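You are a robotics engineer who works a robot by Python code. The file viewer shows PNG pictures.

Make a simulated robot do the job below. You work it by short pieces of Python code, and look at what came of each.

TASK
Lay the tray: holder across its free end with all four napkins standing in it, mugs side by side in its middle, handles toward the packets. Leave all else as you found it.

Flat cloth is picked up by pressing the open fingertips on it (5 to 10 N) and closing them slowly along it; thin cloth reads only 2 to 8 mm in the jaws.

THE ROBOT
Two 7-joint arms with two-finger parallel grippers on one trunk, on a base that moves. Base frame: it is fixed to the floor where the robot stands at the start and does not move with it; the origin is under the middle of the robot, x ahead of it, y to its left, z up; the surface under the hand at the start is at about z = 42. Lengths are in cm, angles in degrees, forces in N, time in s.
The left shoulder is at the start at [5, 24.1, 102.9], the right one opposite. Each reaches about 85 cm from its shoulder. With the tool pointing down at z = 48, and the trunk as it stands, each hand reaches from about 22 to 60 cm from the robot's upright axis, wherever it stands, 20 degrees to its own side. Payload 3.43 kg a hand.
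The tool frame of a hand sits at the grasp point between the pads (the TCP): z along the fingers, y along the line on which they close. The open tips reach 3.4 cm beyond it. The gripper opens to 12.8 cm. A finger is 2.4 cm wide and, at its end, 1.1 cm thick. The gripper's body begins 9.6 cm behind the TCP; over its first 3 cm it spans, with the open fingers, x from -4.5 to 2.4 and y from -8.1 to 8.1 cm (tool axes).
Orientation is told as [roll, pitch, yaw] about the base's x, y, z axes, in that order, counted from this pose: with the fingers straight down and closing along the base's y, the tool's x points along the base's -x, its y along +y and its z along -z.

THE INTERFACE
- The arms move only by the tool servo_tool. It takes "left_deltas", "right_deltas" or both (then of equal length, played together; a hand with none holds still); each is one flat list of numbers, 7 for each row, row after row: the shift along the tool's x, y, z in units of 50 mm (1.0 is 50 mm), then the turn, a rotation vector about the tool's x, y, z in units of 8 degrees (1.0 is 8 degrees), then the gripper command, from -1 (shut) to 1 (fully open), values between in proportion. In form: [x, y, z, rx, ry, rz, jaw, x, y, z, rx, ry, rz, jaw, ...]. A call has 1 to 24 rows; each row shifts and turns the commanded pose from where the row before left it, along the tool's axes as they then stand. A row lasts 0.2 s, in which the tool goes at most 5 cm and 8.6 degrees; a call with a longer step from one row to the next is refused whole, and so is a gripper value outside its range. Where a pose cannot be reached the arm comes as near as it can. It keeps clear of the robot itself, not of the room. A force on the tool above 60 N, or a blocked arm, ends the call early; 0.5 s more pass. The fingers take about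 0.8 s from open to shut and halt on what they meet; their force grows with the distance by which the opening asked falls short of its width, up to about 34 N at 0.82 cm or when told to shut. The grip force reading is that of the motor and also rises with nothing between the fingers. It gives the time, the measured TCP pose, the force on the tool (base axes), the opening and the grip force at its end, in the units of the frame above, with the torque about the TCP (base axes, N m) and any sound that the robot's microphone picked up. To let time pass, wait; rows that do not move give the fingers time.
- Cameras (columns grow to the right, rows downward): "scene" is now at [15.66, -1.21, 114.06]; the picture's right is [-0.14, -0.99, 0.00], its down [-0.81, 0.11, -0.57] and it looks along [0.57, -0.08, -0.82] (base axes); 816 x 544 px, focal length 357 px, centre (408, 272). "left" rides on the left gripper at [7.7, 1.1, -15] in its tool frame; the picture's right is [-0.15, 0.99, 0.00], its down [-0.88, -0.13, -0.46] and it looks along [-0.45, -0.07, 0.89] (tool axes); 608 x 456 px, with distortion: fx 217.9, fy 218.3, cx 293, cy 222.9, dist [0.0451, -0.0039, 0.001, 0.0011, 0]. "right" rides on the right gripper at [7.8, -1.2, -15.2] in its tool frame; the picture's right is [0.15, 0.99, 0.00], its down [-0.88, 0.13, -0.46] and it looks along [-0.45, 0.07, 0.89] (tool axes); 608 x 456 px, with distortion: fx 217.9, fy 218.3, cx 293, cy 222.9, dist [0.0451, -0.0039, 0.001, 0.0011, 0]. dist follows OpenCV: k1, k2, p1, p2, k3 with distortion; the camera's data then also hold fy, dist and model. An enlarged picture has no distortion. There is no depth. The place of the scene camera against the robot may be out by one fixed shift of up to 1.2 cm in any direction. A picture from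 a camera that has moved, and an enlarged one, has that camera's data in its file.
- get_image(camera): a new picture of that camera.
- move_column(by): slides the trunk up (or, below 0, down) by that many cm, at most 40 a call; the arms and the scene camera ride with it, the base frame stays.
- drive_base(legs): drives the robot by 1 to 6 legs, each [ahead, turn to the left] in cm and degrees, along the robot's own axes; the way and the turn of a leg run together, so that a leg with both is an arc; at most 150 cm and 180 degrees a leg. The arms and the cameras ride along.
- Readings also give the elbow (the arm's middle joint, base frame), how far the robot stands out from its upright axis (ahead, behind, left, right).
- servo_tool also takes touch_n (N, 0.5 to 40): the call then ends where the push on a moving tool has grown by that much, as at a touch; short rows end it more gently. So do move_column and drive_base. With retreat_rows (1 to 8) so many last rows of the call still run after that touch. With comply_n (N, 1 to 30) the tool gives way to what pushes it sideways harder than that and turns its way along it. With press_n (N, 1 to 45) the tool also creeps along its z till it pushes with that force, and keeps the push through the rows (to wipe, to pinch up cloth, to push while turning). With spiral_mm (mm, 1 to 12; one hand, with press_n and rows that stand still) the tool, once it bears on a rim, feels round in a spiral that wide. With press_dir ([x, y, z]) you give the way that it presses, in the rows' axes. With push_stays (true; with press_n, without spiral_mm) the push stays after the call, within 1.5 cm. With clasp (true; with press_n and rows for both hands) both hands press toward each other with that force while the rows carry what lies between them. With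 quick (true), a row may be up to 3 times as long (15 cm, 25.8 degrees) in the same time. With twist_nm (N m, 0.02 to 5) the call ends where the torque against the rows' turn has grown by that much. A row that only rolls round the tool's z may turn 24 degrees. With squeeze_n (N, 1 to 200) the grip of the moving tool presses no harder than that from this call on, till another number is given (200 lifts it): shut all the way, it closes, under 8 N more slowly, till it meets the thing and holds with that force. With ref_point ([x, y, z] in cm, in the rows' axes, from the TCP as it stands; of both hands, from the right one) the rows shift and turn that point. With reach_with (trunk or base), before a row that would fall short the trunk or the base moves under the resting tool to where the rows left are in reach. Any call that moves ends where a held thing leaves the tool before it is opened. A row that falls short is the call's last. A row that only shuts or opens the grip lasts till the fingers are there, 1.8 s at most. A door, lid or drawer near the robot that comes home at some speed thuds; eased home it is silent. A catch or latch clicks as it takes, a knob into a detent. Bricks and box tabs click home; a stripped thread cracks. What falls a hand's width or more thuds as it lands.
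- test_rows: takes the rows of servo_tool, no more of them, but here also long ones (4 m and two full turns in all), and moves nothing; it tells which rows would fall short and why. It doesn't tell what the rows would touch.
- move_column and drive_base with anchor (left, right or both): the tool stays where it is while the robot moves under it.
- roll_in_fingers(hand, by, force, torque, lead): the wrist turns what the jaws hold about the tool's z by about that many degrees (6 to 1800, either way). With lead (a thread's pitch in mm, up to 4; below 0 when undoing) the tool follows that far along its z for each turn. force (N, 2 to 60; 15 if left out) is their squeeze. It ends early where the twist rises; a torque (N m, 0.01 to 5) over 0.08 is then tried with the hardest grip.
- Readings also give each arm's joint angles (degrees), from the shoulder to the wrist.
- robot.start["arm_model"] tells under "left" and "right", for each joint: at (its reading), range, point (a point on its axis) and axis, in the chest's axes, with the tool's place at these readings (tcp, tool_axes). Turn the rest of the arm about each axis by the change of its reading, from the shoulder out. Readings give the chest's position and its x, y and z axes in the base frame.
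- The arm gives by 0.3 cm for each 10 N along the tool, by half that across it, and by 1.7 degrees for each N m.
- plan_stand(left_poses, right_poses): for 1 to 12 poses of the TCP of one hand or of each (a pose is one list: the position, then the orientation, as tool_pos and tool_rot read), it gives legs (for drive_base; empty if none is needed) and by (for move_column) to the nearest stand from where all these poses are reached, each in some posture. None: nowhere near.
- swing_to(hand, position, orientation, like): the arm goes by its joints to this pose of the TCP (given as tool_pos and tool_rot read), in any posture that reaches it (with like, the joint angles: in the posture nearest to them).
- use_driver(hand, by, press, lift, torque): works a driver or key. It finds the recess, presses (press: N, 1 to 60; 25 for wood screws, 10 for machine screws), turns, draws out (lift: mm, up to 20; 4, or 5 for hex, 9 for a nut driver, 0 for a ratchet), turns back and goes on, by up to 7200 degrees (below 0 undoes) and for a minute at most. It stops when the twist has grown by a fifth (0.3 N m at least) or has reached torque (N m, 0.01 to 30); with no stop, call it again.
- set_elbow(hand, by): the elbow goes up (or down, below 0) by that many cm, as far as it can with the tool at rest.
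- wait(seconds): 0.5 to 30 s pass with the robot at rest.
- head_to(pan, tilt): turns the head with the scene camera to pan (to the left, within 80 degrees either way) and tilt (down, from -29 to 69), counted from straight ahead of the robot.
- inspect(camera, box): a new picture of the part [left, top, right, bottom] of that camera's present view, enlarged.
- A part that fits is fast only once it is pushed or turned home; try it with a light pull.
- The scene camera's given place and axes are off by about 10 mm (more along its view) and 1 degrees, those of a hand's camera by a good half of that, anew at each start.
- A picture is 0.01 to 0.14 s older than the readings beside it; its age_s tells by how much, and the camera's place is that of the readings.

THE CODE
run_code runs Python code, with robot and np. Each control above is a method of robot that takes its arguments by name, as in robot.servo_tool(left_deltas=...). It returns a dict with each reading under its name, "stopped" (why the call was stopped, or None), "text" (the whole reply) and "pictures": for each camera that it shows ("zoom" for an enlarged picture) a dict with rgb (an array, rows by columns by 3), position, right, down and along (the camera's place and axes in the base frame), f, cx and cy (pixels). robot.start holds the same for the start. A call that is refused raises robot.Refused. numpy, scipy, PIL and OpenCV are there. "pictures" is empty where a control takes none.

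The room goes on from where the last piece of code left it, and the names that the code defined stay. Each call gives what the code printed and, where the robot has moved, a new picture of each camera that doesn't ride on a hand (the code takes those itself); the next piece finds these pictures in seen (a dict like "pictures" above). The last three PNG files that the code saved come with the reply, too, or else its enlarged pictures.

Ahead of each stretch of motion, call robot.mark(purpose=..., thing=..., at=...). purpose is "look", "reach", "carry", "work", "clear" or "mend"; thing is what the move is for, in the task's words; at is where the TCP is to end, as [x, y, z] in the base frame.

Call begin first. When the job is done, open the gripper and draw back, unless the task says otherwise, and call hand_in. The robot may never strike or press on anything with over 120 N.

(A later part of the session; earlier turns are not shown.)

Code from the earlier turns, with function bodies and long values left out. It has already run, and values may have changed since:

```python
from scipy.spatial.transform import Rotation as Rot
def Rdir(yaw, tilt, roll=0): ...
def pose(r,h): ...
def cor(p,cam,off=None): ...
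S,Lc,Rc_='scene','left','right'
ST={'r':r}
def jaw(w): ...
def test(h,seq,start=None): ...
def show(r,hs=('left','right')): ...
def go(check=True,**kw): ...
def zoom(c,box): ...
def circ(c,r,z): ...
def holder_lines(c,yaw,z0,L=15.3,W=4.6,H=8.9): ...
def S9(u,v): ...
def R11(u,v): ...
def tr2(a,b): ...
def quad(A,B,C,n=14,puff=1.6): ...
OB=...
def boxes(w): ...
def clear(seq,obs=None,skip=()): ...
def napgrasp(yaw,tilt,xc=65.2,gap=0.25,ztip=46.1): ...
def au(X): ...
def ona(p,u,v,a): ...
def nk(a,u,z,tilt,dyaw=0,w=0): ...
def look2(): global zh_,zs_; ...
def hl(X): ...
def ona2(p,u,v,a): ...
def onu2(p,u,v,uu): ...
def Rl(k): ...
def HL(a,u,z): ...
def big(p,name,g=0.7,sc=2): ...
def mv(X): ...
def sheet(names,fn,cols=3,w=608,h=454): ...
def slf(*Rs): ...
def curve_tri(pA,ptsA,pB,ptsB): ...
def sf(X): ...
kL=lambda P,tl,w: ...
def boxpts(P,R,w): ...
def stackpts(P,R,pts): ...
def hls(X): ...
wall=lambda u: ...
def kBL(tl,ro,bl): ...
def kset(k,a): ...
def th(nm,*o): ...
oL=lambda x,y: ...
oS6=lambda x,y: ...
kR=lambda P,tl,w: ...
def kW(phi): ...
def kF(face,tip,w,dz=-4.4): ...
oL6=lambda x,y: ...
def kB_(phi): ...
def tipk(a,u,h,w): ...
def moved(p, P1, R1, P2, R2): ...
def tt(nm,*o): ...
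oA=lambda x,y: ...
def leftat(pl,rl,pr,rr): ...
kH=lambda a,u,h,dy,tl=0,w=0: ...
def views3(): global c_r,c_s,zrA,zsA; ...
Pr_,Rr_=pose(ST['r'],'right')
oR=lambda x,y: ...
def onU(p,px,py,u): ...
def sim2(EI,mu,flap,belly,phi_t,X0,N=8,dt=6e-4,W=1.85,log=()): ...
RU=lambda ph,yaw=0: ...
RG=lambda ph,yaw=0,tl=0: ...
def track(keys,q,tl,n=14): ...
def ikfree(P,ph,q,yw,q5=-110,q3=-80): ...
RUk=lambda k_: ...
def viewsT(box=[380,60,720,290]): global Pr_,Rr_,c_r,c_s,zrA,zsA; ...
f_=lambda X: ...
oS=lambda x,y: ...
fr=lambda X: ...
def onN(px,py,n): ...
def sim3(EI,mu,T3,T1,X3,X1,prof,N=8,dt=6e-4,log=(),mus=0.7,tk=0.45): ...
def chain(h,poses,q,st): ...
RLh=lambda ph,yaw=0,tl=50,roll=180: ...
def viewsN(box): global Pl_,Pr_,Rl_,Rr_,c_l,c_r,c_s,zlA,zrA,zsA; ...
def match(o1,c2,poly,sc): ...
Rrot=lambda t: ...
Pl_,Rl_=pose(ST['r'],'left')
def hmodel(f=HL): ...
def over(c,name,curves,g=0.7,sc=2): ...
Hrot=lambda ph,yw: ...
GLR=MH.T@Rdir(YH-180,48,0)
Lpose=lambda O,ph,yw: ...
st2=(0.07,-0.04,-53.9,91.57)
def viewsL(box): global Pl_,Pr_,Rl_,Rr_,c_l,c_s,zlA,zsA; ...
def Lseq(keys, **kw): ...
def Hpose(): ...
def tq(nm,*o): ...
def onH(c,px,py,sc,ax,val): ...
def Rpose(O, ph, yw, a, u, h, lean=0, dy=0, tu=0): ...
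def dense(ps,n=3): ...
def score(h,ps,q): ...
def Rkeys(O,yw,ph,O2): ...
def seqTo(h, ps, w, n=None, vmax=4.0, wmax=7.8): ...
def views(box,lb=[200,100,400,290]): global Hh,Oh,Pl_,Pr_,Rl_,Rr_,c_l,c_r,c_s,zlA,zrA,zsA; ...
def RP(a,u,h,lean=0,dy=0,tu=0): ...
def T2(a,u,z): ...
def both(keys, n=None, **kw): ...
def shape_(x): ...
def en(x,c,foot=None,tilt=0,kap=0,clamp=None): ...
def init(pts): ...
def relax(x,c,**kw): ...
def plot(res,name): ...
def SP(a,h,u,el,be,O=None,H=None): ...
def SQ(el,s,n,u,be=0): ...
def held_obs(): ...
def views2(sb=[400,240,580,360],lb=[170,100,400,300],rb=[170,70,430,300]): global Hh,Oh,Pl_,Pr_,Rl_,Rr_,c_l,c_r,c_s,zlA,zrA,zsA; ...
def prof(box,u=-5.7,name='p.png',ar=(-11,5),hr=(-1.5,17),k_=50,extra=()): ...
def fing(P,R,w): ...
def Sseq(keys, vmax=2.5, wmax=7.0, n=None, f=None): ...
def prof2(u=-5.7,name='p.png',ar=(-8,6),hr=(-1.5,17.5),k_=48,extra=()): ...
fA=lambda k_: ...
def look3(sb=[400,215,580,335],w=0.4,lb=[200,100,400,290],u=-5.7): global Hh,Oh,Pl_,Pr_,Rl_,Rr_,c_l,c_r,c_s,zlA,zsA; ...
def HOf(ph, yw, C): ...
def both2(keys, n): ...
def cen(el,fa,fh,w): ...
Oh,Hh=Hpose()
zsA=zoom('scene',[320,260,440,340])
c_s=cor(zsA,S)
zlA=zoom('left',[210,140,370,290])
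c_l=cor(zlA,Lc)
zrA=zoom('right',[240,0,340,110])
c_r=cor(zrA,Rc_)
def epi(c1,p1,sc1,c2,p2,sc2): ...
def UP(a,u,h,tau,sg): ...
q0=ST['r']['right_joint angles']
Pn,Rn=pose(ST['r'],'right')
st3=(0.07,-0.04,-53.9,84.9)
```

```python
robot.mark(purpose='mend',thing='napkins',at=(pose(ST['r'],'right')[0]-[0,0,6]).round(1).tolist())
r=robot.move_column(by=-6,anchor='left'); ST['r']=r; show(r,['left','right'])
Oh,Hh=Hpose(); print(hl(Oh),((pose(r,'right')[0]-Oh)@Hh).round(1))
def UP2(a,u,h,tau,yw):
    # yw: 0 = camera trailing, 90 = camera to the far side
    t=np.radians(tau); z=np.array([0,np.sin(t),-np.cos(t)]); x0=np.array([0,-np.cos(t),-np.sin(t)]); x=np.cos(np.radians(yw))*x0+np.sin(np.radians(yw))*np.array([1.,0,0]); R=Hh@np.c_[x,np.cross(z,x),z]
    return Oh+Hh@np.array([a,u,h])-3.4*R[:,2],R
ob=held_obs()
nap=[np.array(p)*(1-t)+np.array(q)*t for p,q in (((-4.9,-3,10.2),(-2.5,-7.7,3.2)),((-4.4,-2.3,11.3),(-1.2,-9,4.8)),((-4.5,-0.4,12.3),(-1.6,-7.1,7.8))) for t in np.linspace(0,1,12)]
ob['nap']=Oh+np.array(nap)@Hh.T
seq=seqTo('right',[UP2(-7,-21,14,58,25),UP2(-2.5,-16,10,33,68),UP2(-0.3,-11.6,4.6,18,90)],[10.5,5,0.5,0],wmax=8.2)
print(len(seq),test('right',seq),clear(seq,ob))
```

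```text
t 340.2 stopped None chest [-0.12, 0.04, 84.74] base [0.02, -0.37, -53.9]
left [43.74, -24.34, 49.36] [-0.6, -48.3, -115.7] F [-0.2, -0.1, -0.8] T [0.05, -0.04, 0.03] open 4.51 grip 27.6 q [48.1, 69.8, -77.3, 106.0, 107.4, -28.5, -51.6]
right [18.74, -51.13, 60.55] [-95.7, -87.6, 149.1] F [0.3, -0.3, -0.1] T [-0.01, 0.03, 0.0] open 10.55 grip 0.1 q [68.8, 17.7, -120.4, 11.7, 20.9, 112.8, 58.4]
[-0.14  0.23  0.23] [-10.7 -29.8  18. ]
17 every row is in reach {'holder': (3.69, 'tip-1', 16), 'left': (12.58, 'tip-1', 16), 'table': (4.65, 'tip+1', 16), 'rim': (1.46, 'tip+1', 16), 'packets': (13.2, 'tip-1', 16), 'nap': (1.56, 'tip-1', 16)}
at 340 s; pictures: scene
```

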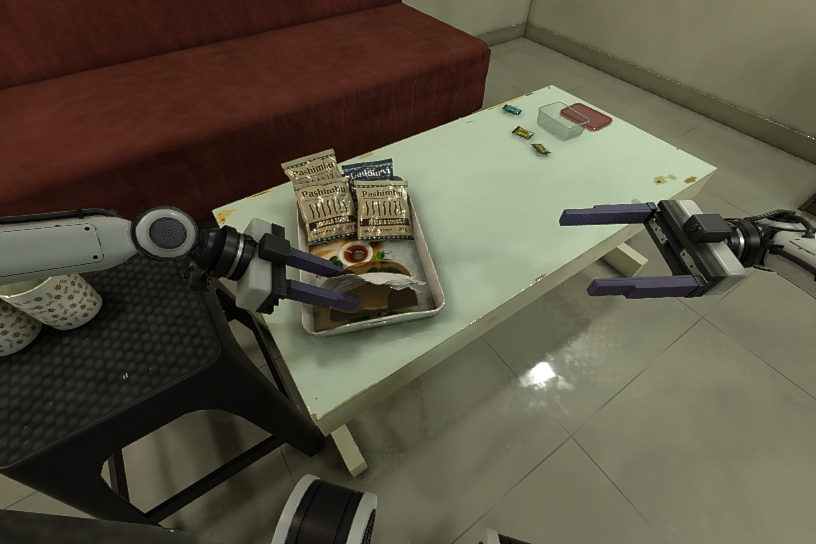

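```python
robot.mark(purpose='mend',thing='napkins',at=seq[-1][0].round(1).tolist())
r=go(right=seq)
def look4(sb=[310,235,470,340],lb=[200,100,400,290],rb=[170,100,420,300]):
    global zsA,zlA,zrA,c_s,c_l,c_r,Pr_,Rr_,Pl_,Rl_,Oh,Hh
    zsA=zoom('scene',sb); big(zsA,'zs.png',0.55,1.6); zlA=zoom('left',lb); big(zlA,'zl.png',0.7,2); zrA=zoom('right',rb); big(zrA,'zr.png',0.7,1.9)
    c_s=cor(zsA,S); c_l=cor(zlA,Lc); c_r=cor(zrA,Rc_); Pr_,Rr_=pose(ST['r'],'right'); Pl_,Rl_=pose(ST['r'],'left'); Oh,Hh=Hpose()
    print('right tips in holder',((Pr_+3.4*Rr_[:,2]-Oh)@Hh).round(2),'holder',hl(Oh))
look4()
```

```text
t 344.0 stopped None chest [-0.12, 0.03, 84.71] base [0.02, -0.37, -53.9]
right [35.53, -40.44, 50.12] [-17.6, -0.5, 153.6] F [-0.9, 0.1, -0.2] T [-0.01, 0.0, -0.01] open 0.0 grip 24.6 q [90.7, -6.4, -127.4, 43.4, -41.1, 62.9, 7.3]
["right joints allow a turn about the tool's z of: [170.0, -180.0]"]
right tips in holder [ -0.29 -11.77   4.64] holder [-0.13  0.28  0.08]
at 344 s; pictures: scene, zs.png, zl.png, zr.png
```

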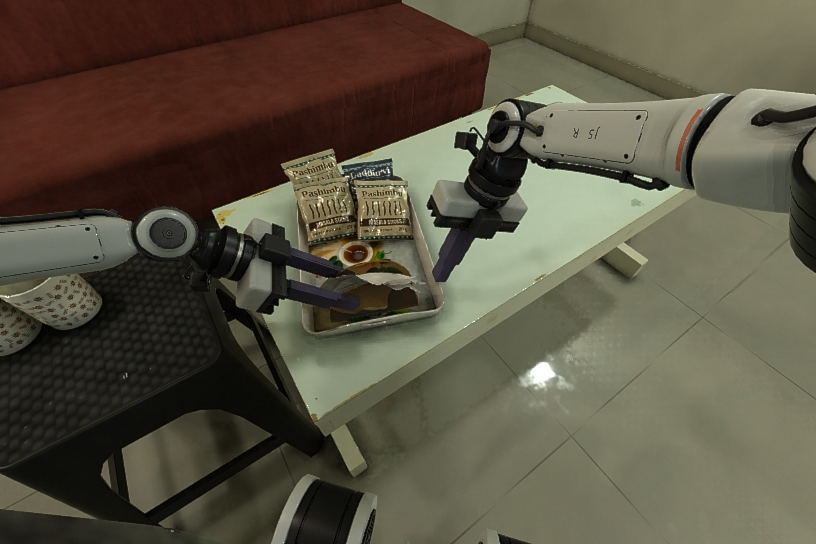

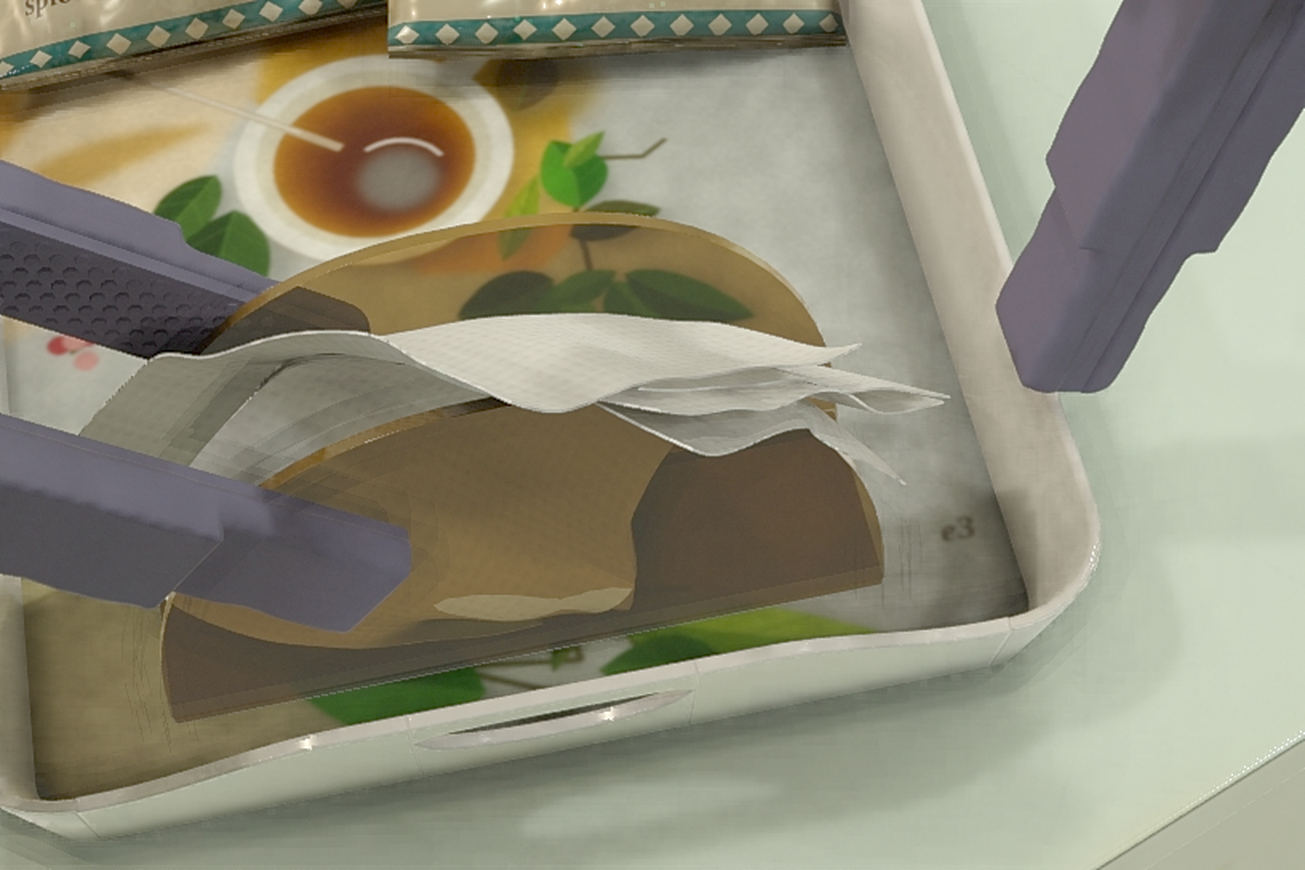

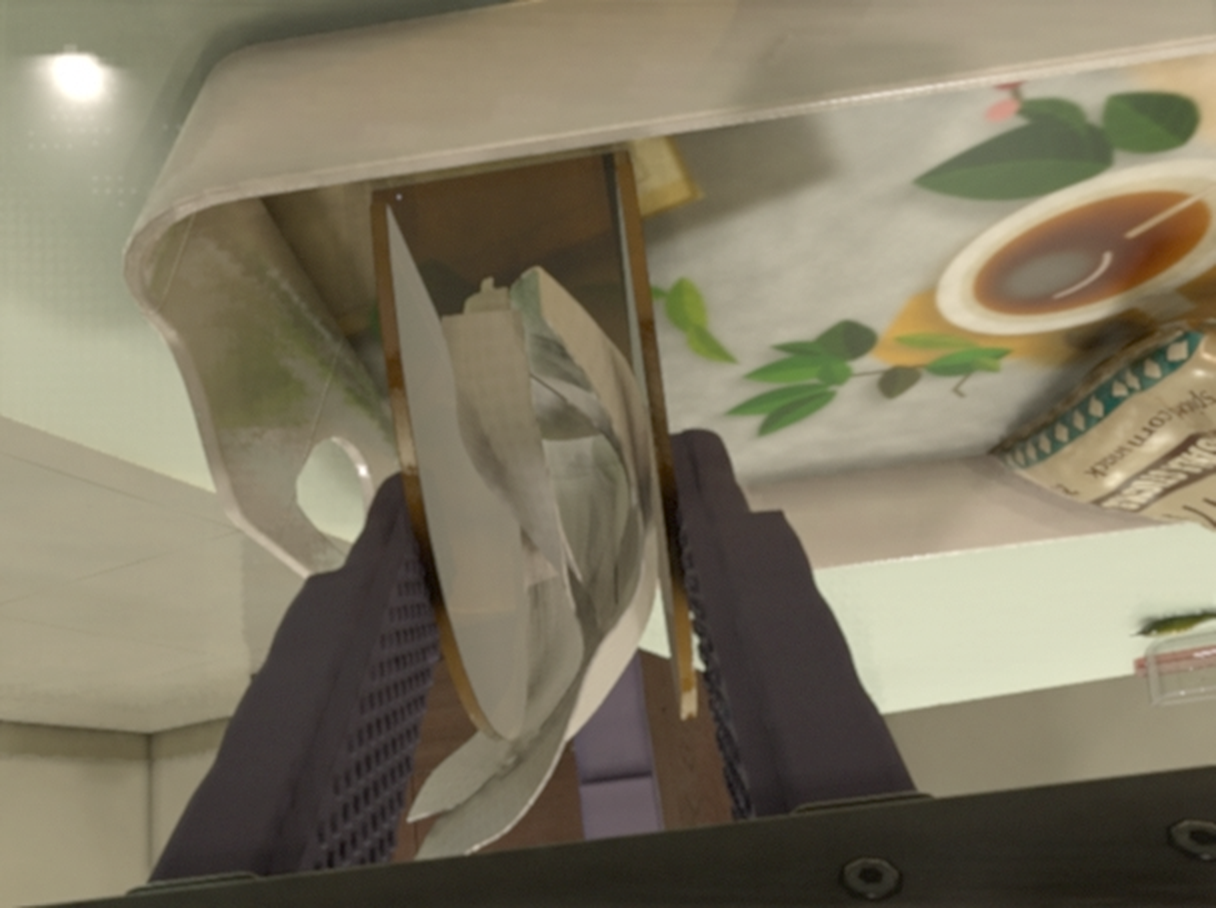

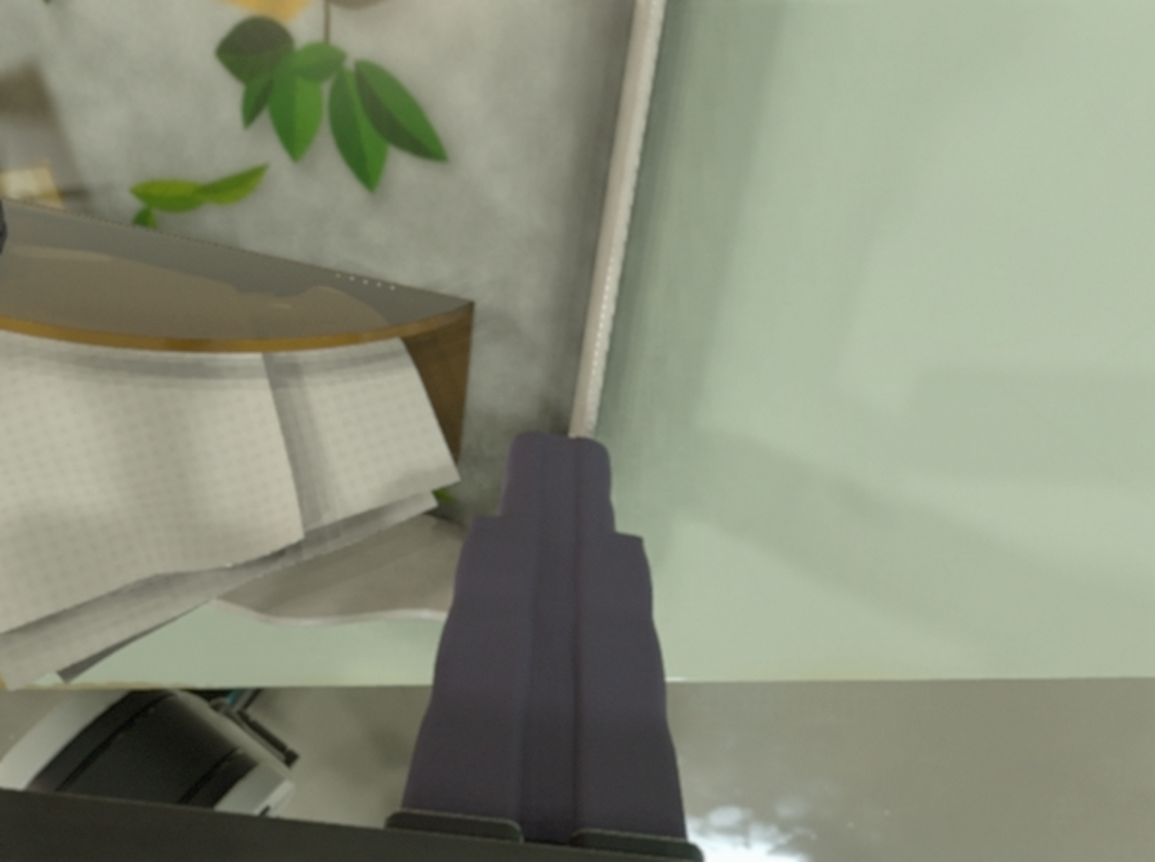

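```python
print('finger',onH(c_l,581,780,2,1,-10.8),onH(c_l,655,776,2,1,-10.8))
print('walls',onH(c_l,527,700,2,1,-7.0),onH(c_l,680,715,2,1,-3),onH(c_l,697,715,2,1,-3),onH(c_l,386,205,2,1,7.6),onH(c_l,617,165,2,1,7.6))
print('scene tip',onH(c_s,1030,388,1.6,2,4.85),onH(c_s,997,305,1.6,2,4.85),'holder corner',onH(c_s,884,582,1.6,2,0),onH(c_s,175,721,1.6,2,0))
print('right cam holder corner',onH(c_r,473,302,1.9,2,0))
```

```text
finger [ -1.22 -10.8    9.06] [  1.14 -10.8    9.22]
walls [-2.18 -7.    6.92] [ 2.09 -3.    8.47] [ 2.51 -3.    8.52] [-1.84  7.6   0.48] [2.21 7.6  0.45]
scene tip [ -1.06 -10.58   4.85] [  1.2  -10.51   4.85] holder corner [-1.92 -7.35  0.  ] [-1.81  7.9   0.  ]
right cam holder corner [ 2.08 -7.28  0.  ]
at 344 s; pictures: none, as the robot has not moved
```

```python
seq=seqTo('right',[UP2(-0.4,-9.7,3.5,18,90),UP2(-0.4,-8,1.7,17,90),UP2(-0.4,-5,1.4,15,90)],0,n=8)
print(clear(seq,held_obs()))
robot.mark(purpose='mend',thing='napkins',at=seq[-1][0].round(1).tolist())
r=go(right=seq,touch_n=6)
look4(rb=[120,100,370,300])
```

```text
{'holder': (0.3, 'fing-1', 7), 'left': (5.92, 'fing-1', 7), 'table': (1.33, 'tip+1', 7), 'rim': (0.94, 'tip+1', 1), 'packets': (12.77, 'tip+1', 3)}
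t 347.6 stopped None chest [0.02, 0.0, 85.04] base [0.02, -0.37, -53.9]
right [38.3, -34.04, 46.91] [-14.7, -0.6, 154.0] F [-0.2, 0.0, -0.4] T [0.01, -0.01, 0.01] open 0.0 grip 24.1 q [84.6, -14.5, -122.9, 40.0, -52.5, 61.5, 16.7]
["right joints allow a turn about the tool's z of: [140.0, -190.0]"]
right tips in holder [-0.67 -4.92  1.44] holder [-0.07  0.25  0.06]
at 348 s; pictures: scene, zs.png, zl.png, zr.png
```

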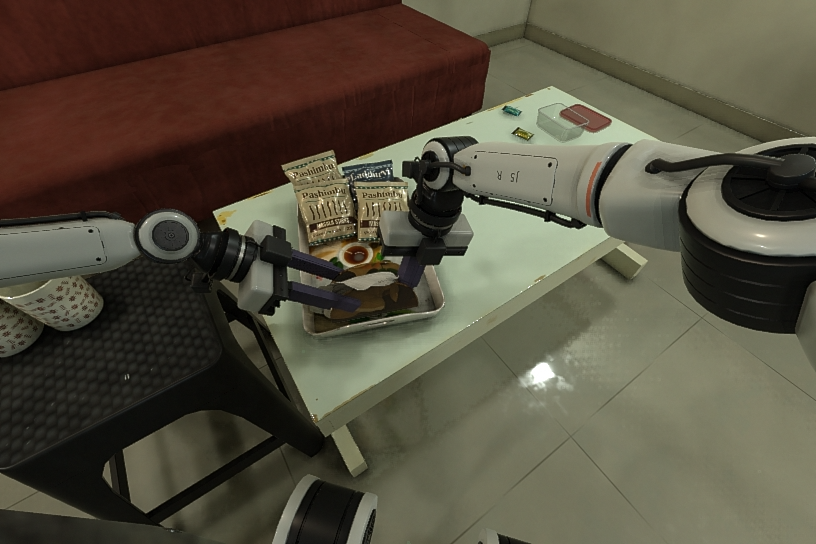

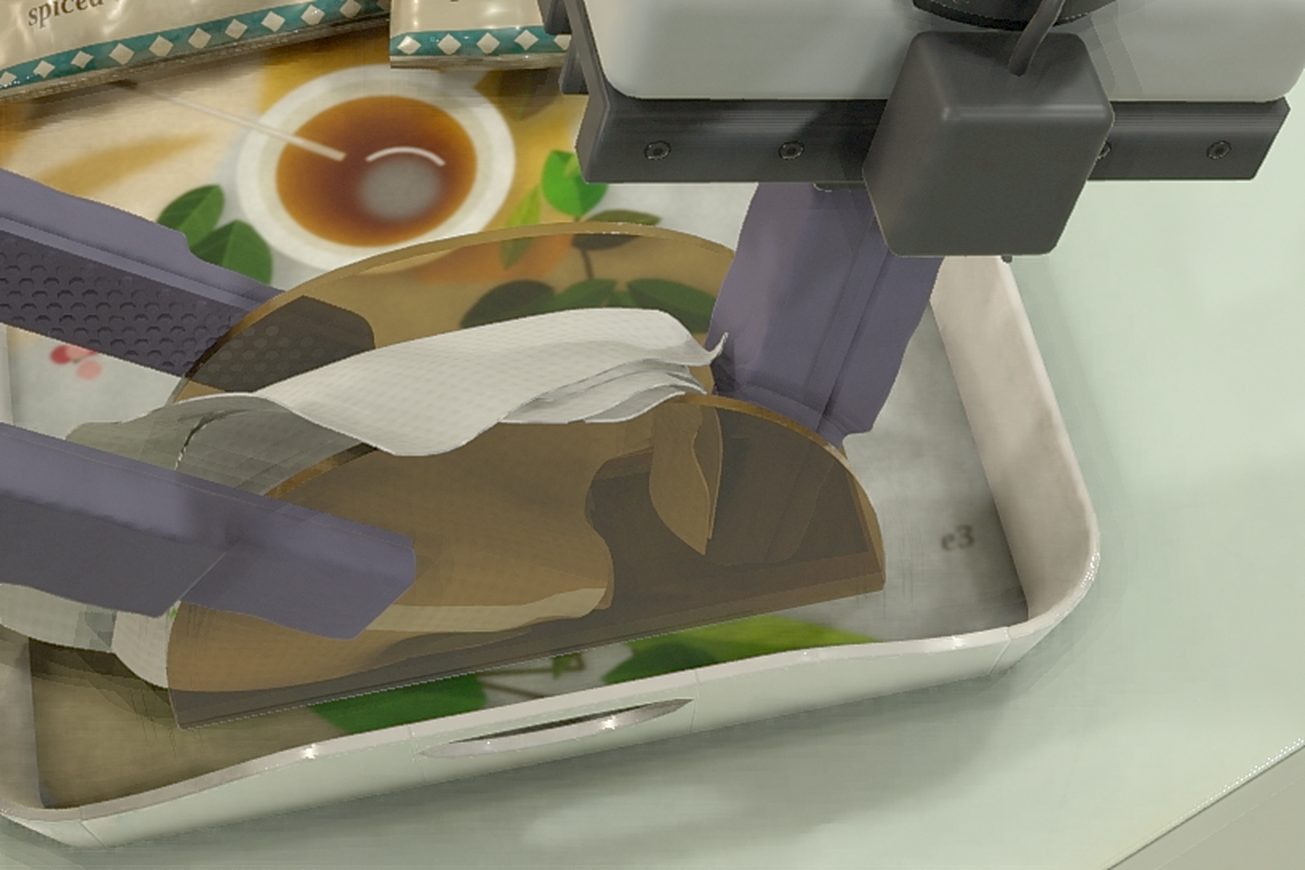

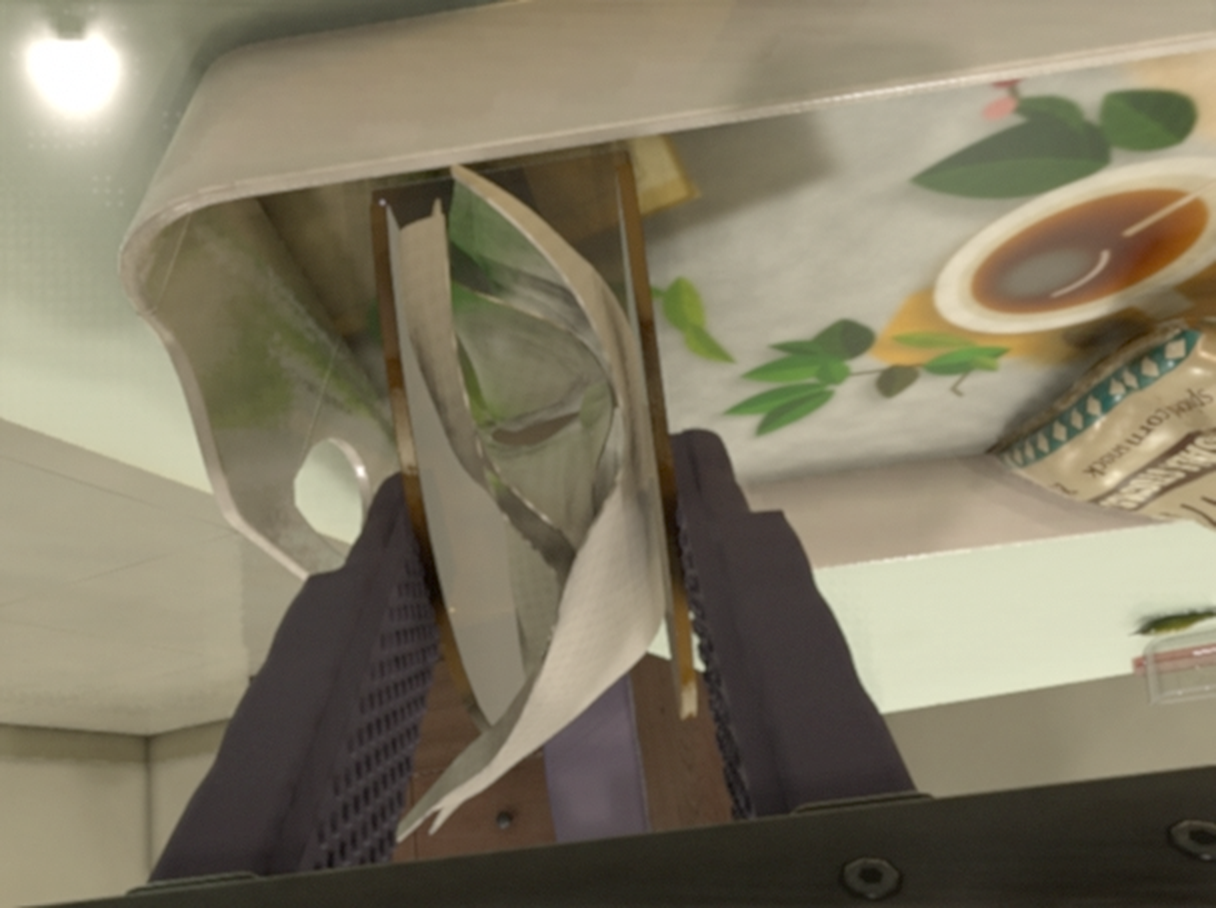

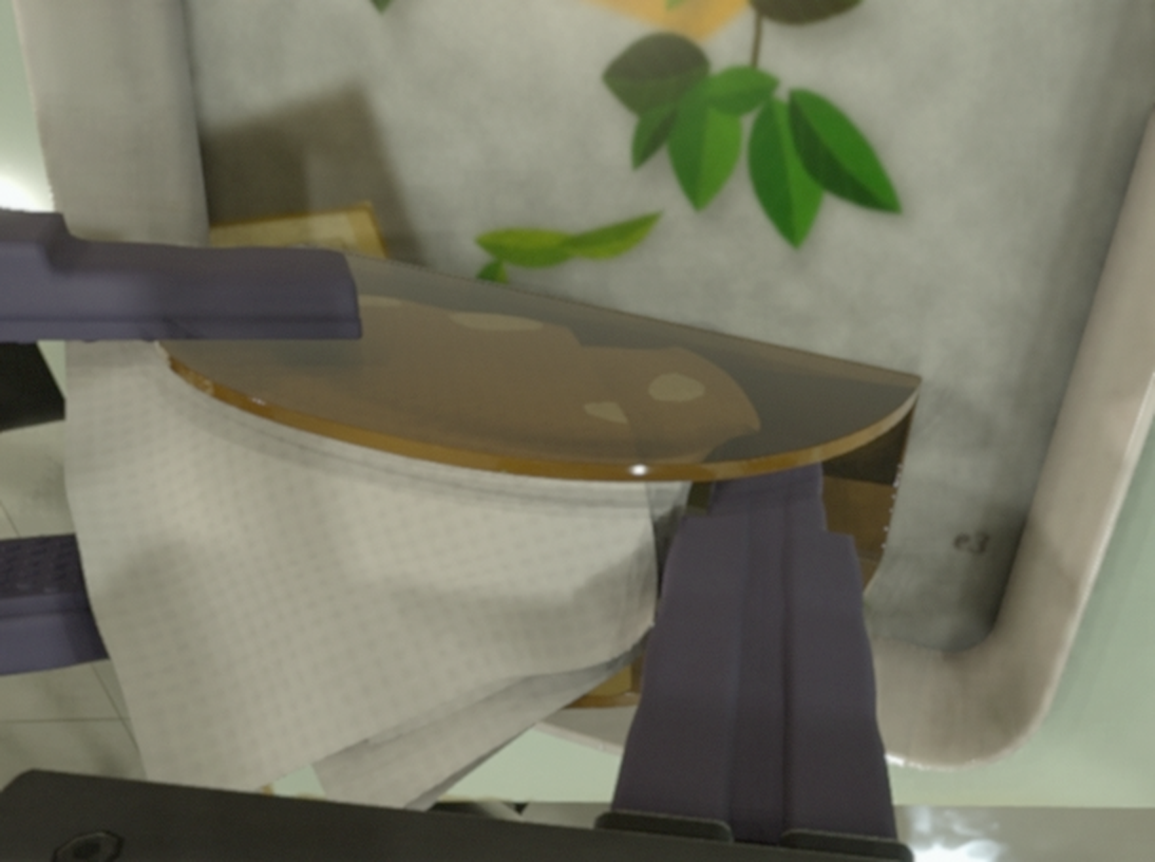

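```python
seq=seqTo('right',[UP2(-0.2,-7.6,2.2,16,90),UP2(-0.2,-10.2,6.5,18,90),UP2(-0.5,-12.5,12,20,90)],0,n=9)
print(clear(seq,held_obs()))
robot.mark(purpose='clear',thing='napkins',at=seq[-1][0].round(1).tolist())
r=go(right=seq)
look4(sb=[295,235,455,340],rb=[100,100,350,300])
```

```text
{'holder': (0.21, 'tip+1', 0), 'left': (6.75, 'fing-1', 0), 'table': (1.45, 'tip+1', 0), 'rim': (2.17, 'tip+1', 3), 'packets': (12.55, 'tip+1', 2)}
t 349.9 stopped None chest [0.02, 0.0, 85.04] base [0.02, -0.37, -53.9]
right [35.2, -41.15, 57.22] [-19.4, 0.3, 153.8] F [-0.2, -0.2, 0.0] T [0.0, 0.01, 0.01] open 0.0 grip 24.3 q [95.4, 0.2, -116.1, 50.3, -48.7, 68.6, 11.6]
["right joints allow a turn about the tool's z of: [170.0, -190.0]"]
right tips in holder [ -0.29 -12.44  11.81] holder [-0.07  0.25  0.06]
at 350 s; pictures: scene, zs.png, zl.png, zr.png
```

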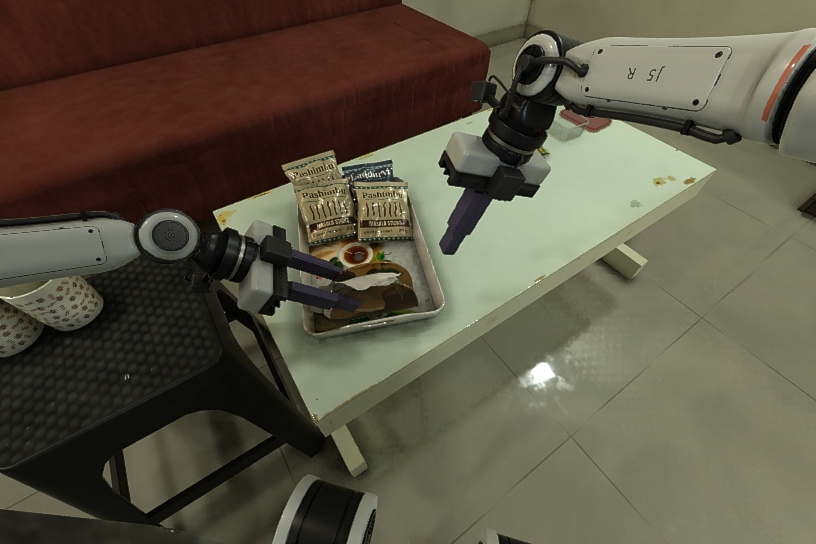

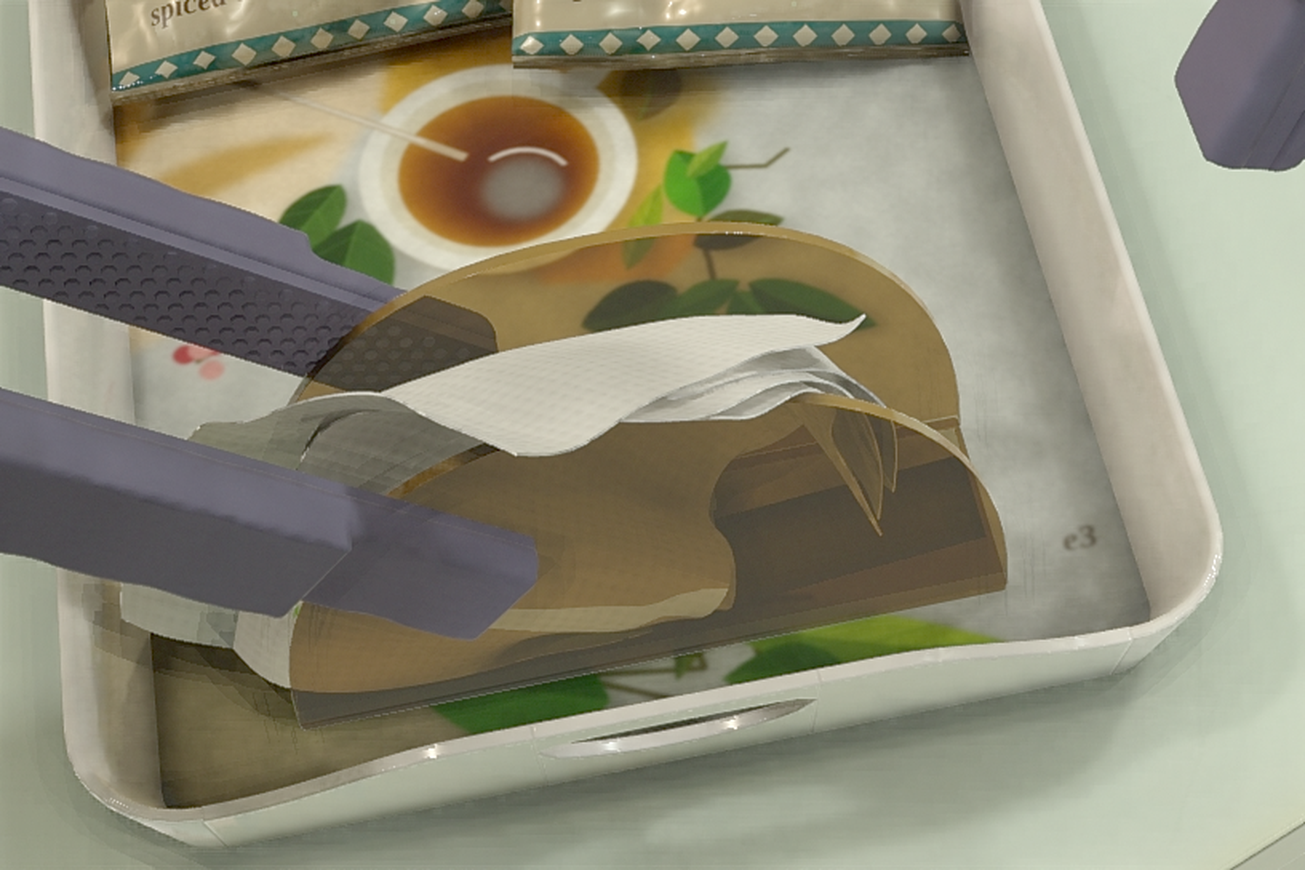

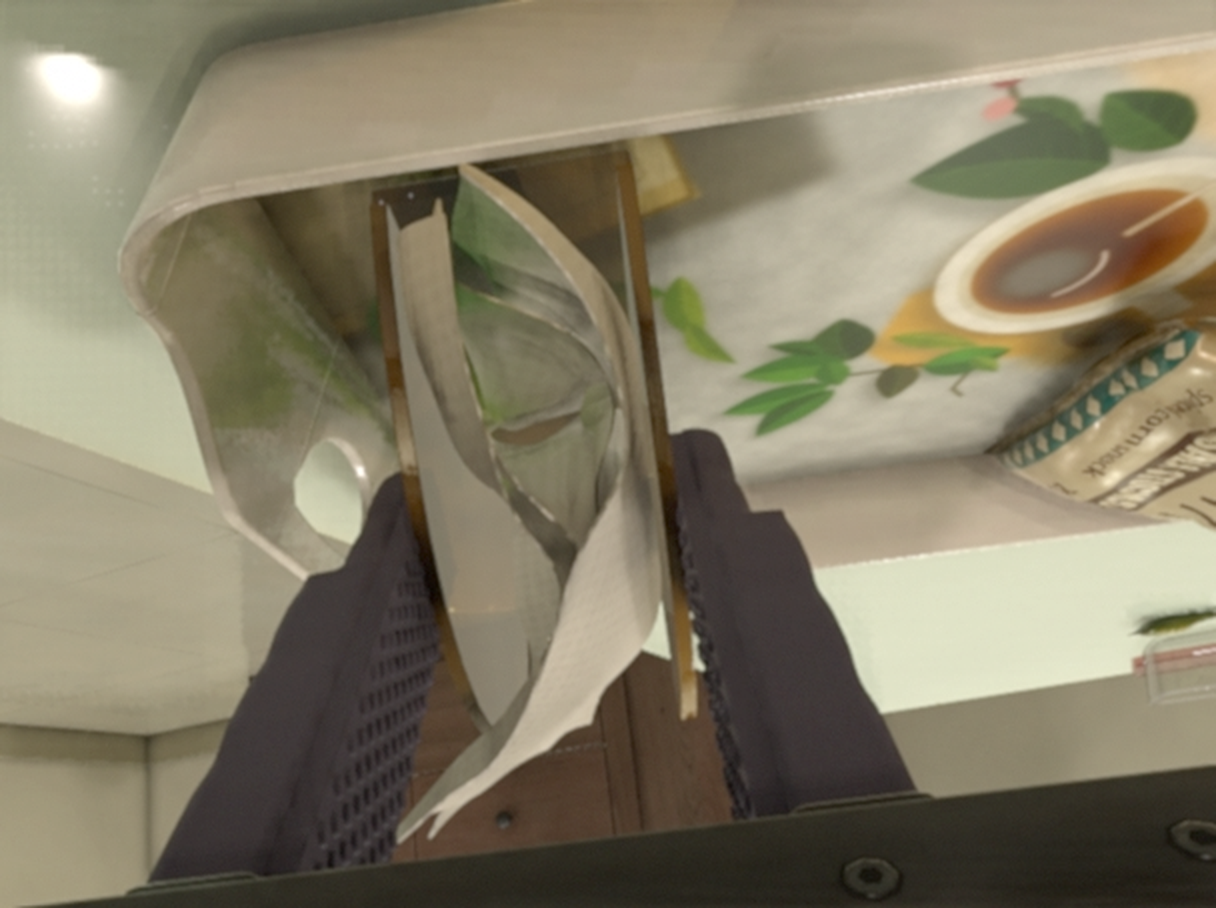

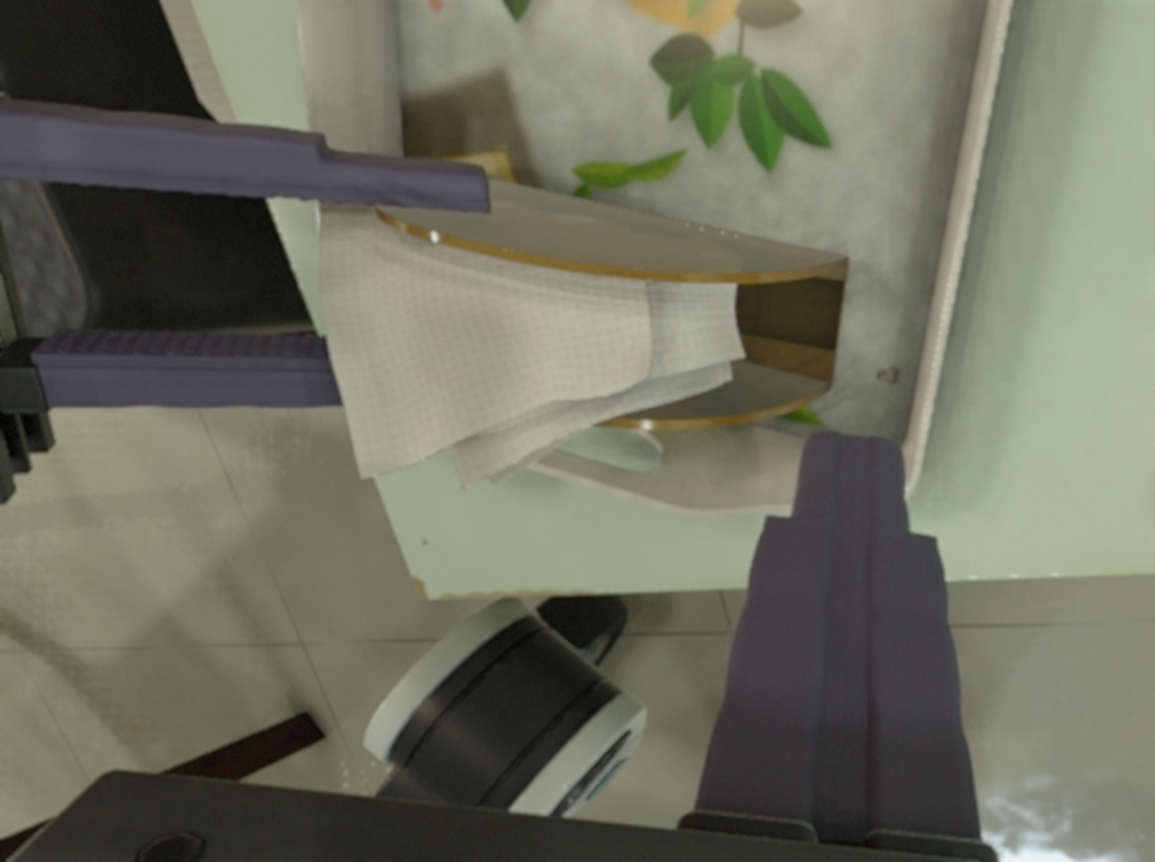

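```python
print('far D',epi(c_s,(122,620),1.6,c_l,(462,166),2),'near D',epi(c_s,(234,645),1.6,c_l,(438,200),2))
print('far A',epi(c_s,(520,455),1.6,c_r,(362,476),1.9),epi(c_s,(520,455),1.6,c_l,(398,842),2))
print('A2',epi(c_s,(640,420),1.6,c_r,(463,487),1.9),'A1',epi(c_s,(665,422),1.6,c_r,(495,483),1.9),epi(c_s,(735,418),1.6,c_r,(495,483),1.9))
print('far B',epi(c_s,(864,315),1.6,c_r,(648,380),1.9),'B3',epi(c_s,(893,492),1.6,c_r,(746,357),1.9),'B2',epi(c_s,(880,535),1.6,c_r,(731,378),1.9))
z1=zoom('scene',[300,262,420,325]); big(z1,'a1.png',0.45,1.6)
z2=zoom('right',[150,130,290,220]); big(z2,'a2.png',0.7,2)
```

```text
far D (array([ 0.  , 10.95,  2.54]), [0.01, 0.01]) near D (array([-0.63,  8.92,  1.61]), [0.09, 0.09])
far A (array([-4.36,  2.28, 11.41]), [0.09, 0.09]) (array([-3.85,  2.34, 10.93]), [0.07, 0.07])
A2 (array([-3.95, -0.24, 10.8 ]), [0.49, 0.49]) A1 (array([-3.79, -0.79, 10.28]), [0.6, 0.6]) (array([-3.79, -1.61, 10.57]), [0.05, 0.05])
far B (array([-0.44, -4.85,  8.41]), [0.19, 0.19]) B3 (array([-0.94, -5.22,  2.96]), [0.15, 0.15]) B2 (array([-1.84, -4.71,  2.83]), [0.12, 0.12])
at 350 s; pictures: a1.png, a2.png
```

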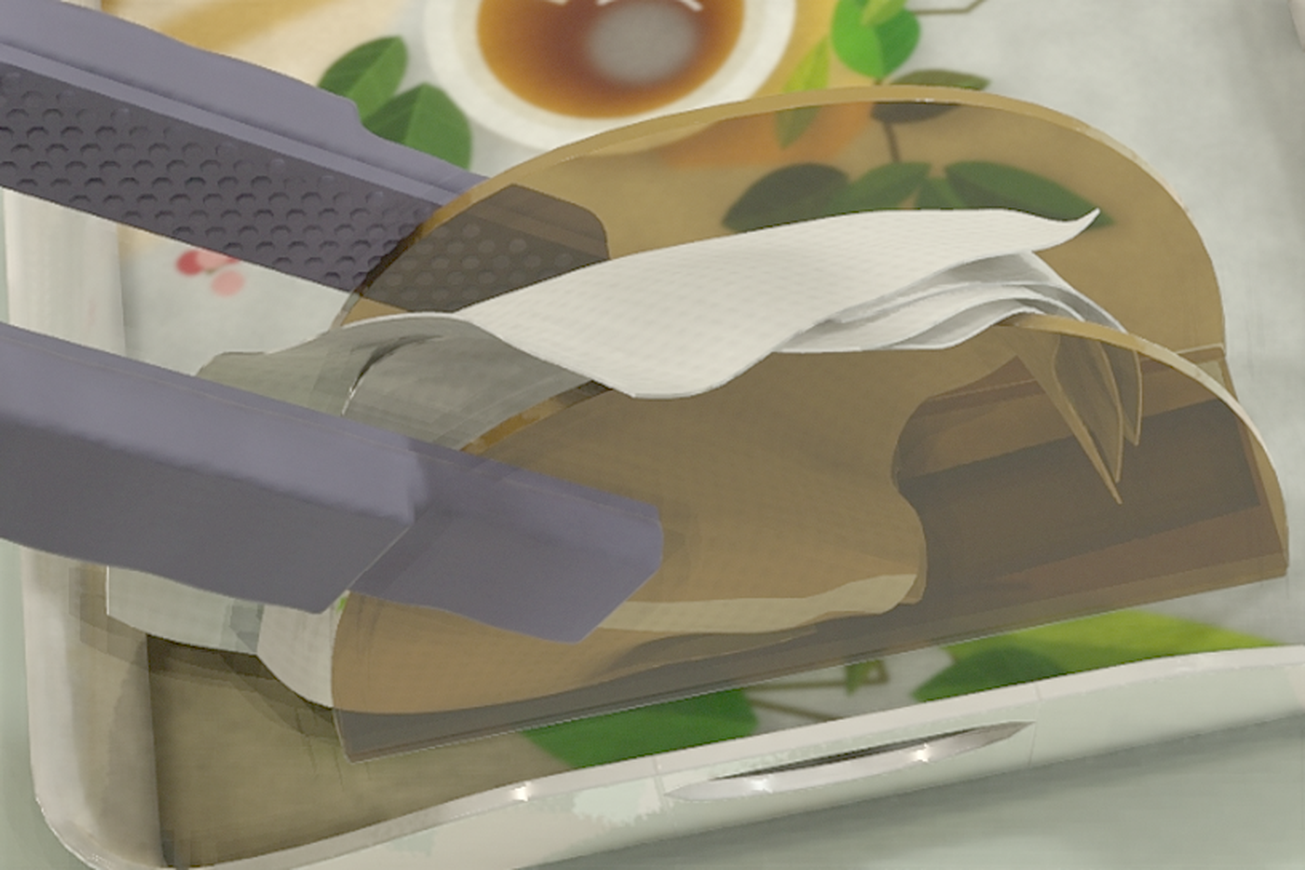

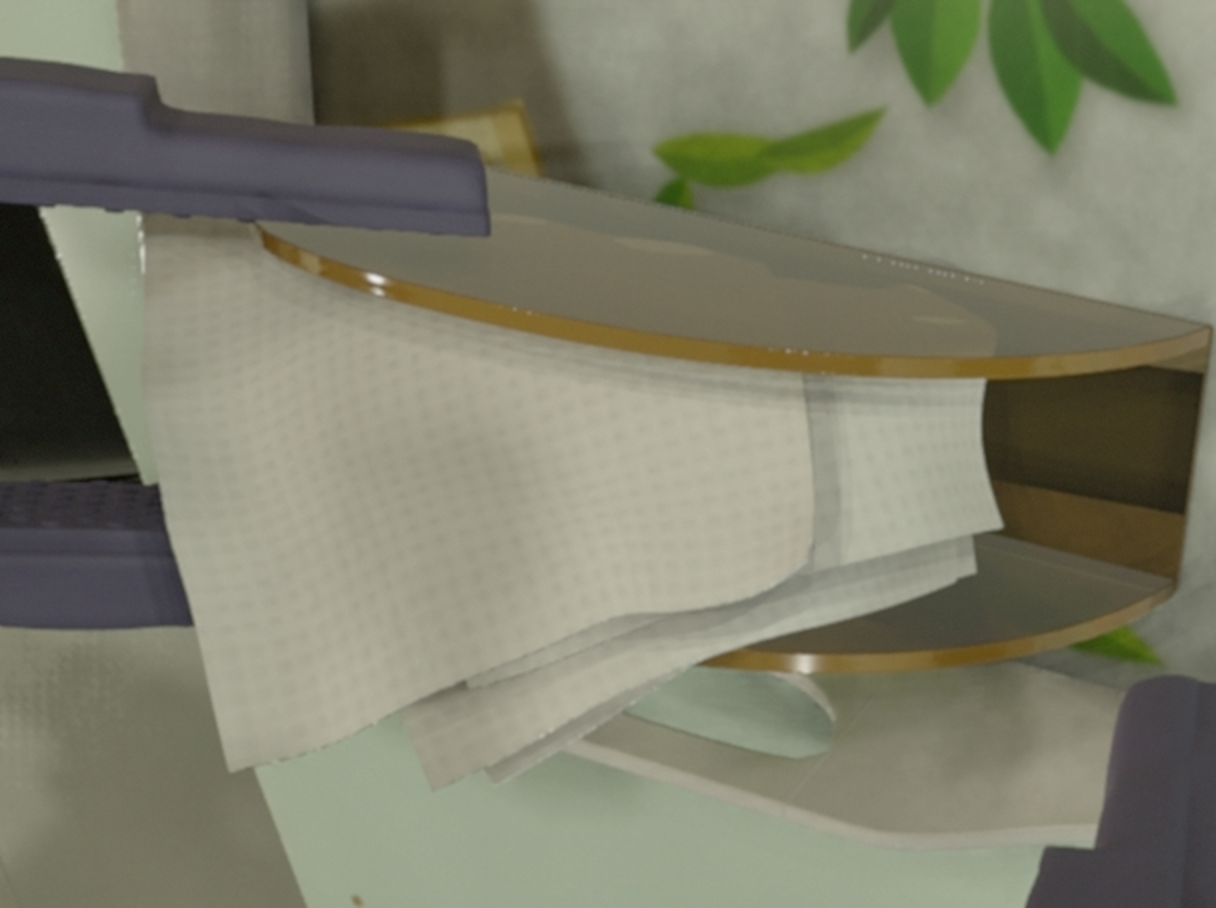

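```python
OF,HF=Oh.copy(),Hh.copy(); c_l0=c_l
def LP(a,u,h,dt=0):
    R=HF@Rot.from_euler('x',dt,degrees=True).as_matrix()@GLR
    return OF+HF@np.array([a,u,h])-3.4*R[:,2],R
P,R=pose(ST['r'],'left'); print(((P+3.4*R[:,2]-OF)@HF).round(2))
robot.mark(purpose='clear',thing='holder',at=LP(0.4,11.6,8.6)[0].round(1).tolist())
r=go(left=[(P,R,jaw(6.0)),(P,R,jaw(6.2)),(P,R,jaw(6.2))],squeeze_n=200)
if r is not None and r['left_opening']>5.5:
    seq=seqTo('left',[LP(0,6.5,8.15),LP(0,9.6,10.0),LP(0.4,11.8,8.8)],[6.2,6.2,6.0,0],n=8)
    W=np.array([[a,u,h] for a in (-2.25,-1.9,1.9,2.25) for u in np.linspace(-7.55,7.55,41) for h in np.linspace(0,wall(u),16)])
    OB['holder']=OF+W@HF.T
    print(clear(seq),[round((s_[2]+1)*6.4,1) for s_ in seq])
    r=go(left=seq)
def look5(sb=[295,235,455,340],lb=[200,100,400,290],rb=None):
    global zsA,zlA,zrA,c_s,c_l,c_r,Oh,Hh
    Oh,Hh=OF,HF
    zsA=zoom('scene',sb); big(zsA,'zs.png',0.55,1.6); zlA=zoom('left',lb); big(zlA,'zl.png',0.7,2); c_s=cor(zsA,S); c_l=cor(zlA,Lc)
    if rb: zrA=zoom('right',rb); big(zrA,'zr.png',0.7,1.9); c_r=cor(zrA,Rc_)
    P,R=pose(ST['r'],'left'); print('left tips',((P+3.4*R[:,2]-OF)@HF).round(2))
look5(rb=[130,110,310,230])
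```

```text
[0.   2.78 4.78]
t 351.6 stopped None chest [0.02, 0.0, 85.04] base [0.02, -0.37, -53.9]
left [43.78, -24.35, 49.21] [-0.2, -48.2, -116.0] F [0.2, 0.4, -0.5] T [0.0, 0.01, 0.0] open 6.51 grip 0.1 q [47.9, 69.4, -77.5, 105.6, 107.2, -28.0, -51.9]
["left joints allow a turn about the tool's z of: [120.0, -260.0]"]
{'packets': (12.22, 'tip+1', 0), 'rim': (1.12, 'tip-1', 0), 'table': (4.68, 'tip+1', 0), 'stool': (4.98, 'cam', 0), 'holder': (0.85, 'tip+1', 1), 'mugs': (7.36, 'cam', 7)} [6.2, 6.2, 6.2, 6.2, 6.1, 5.2, 1.7, 0.0]
t 353.8 stopped None chest [0.02, 0.0, 85.04] base [0.02, -0.37, -53.9]
left [48.17, -16.63, 53.44] [0.2, -48.0, -116.5] F [0.5, -0.2, 0.9] T [-0.02, 0.01, -0.01] open 0.01 grip 26.5 q [43.4, 85.1, -71.4, 108.8, 128.2, -34.4, -72.5]
["left joints allow a turn about the tool's z of: [100.0, -240.0]"]
left tips [ 0.53 11.64  9.05]
at 354 s; pictures: scene, zs.png, zl.png, zr.png
```

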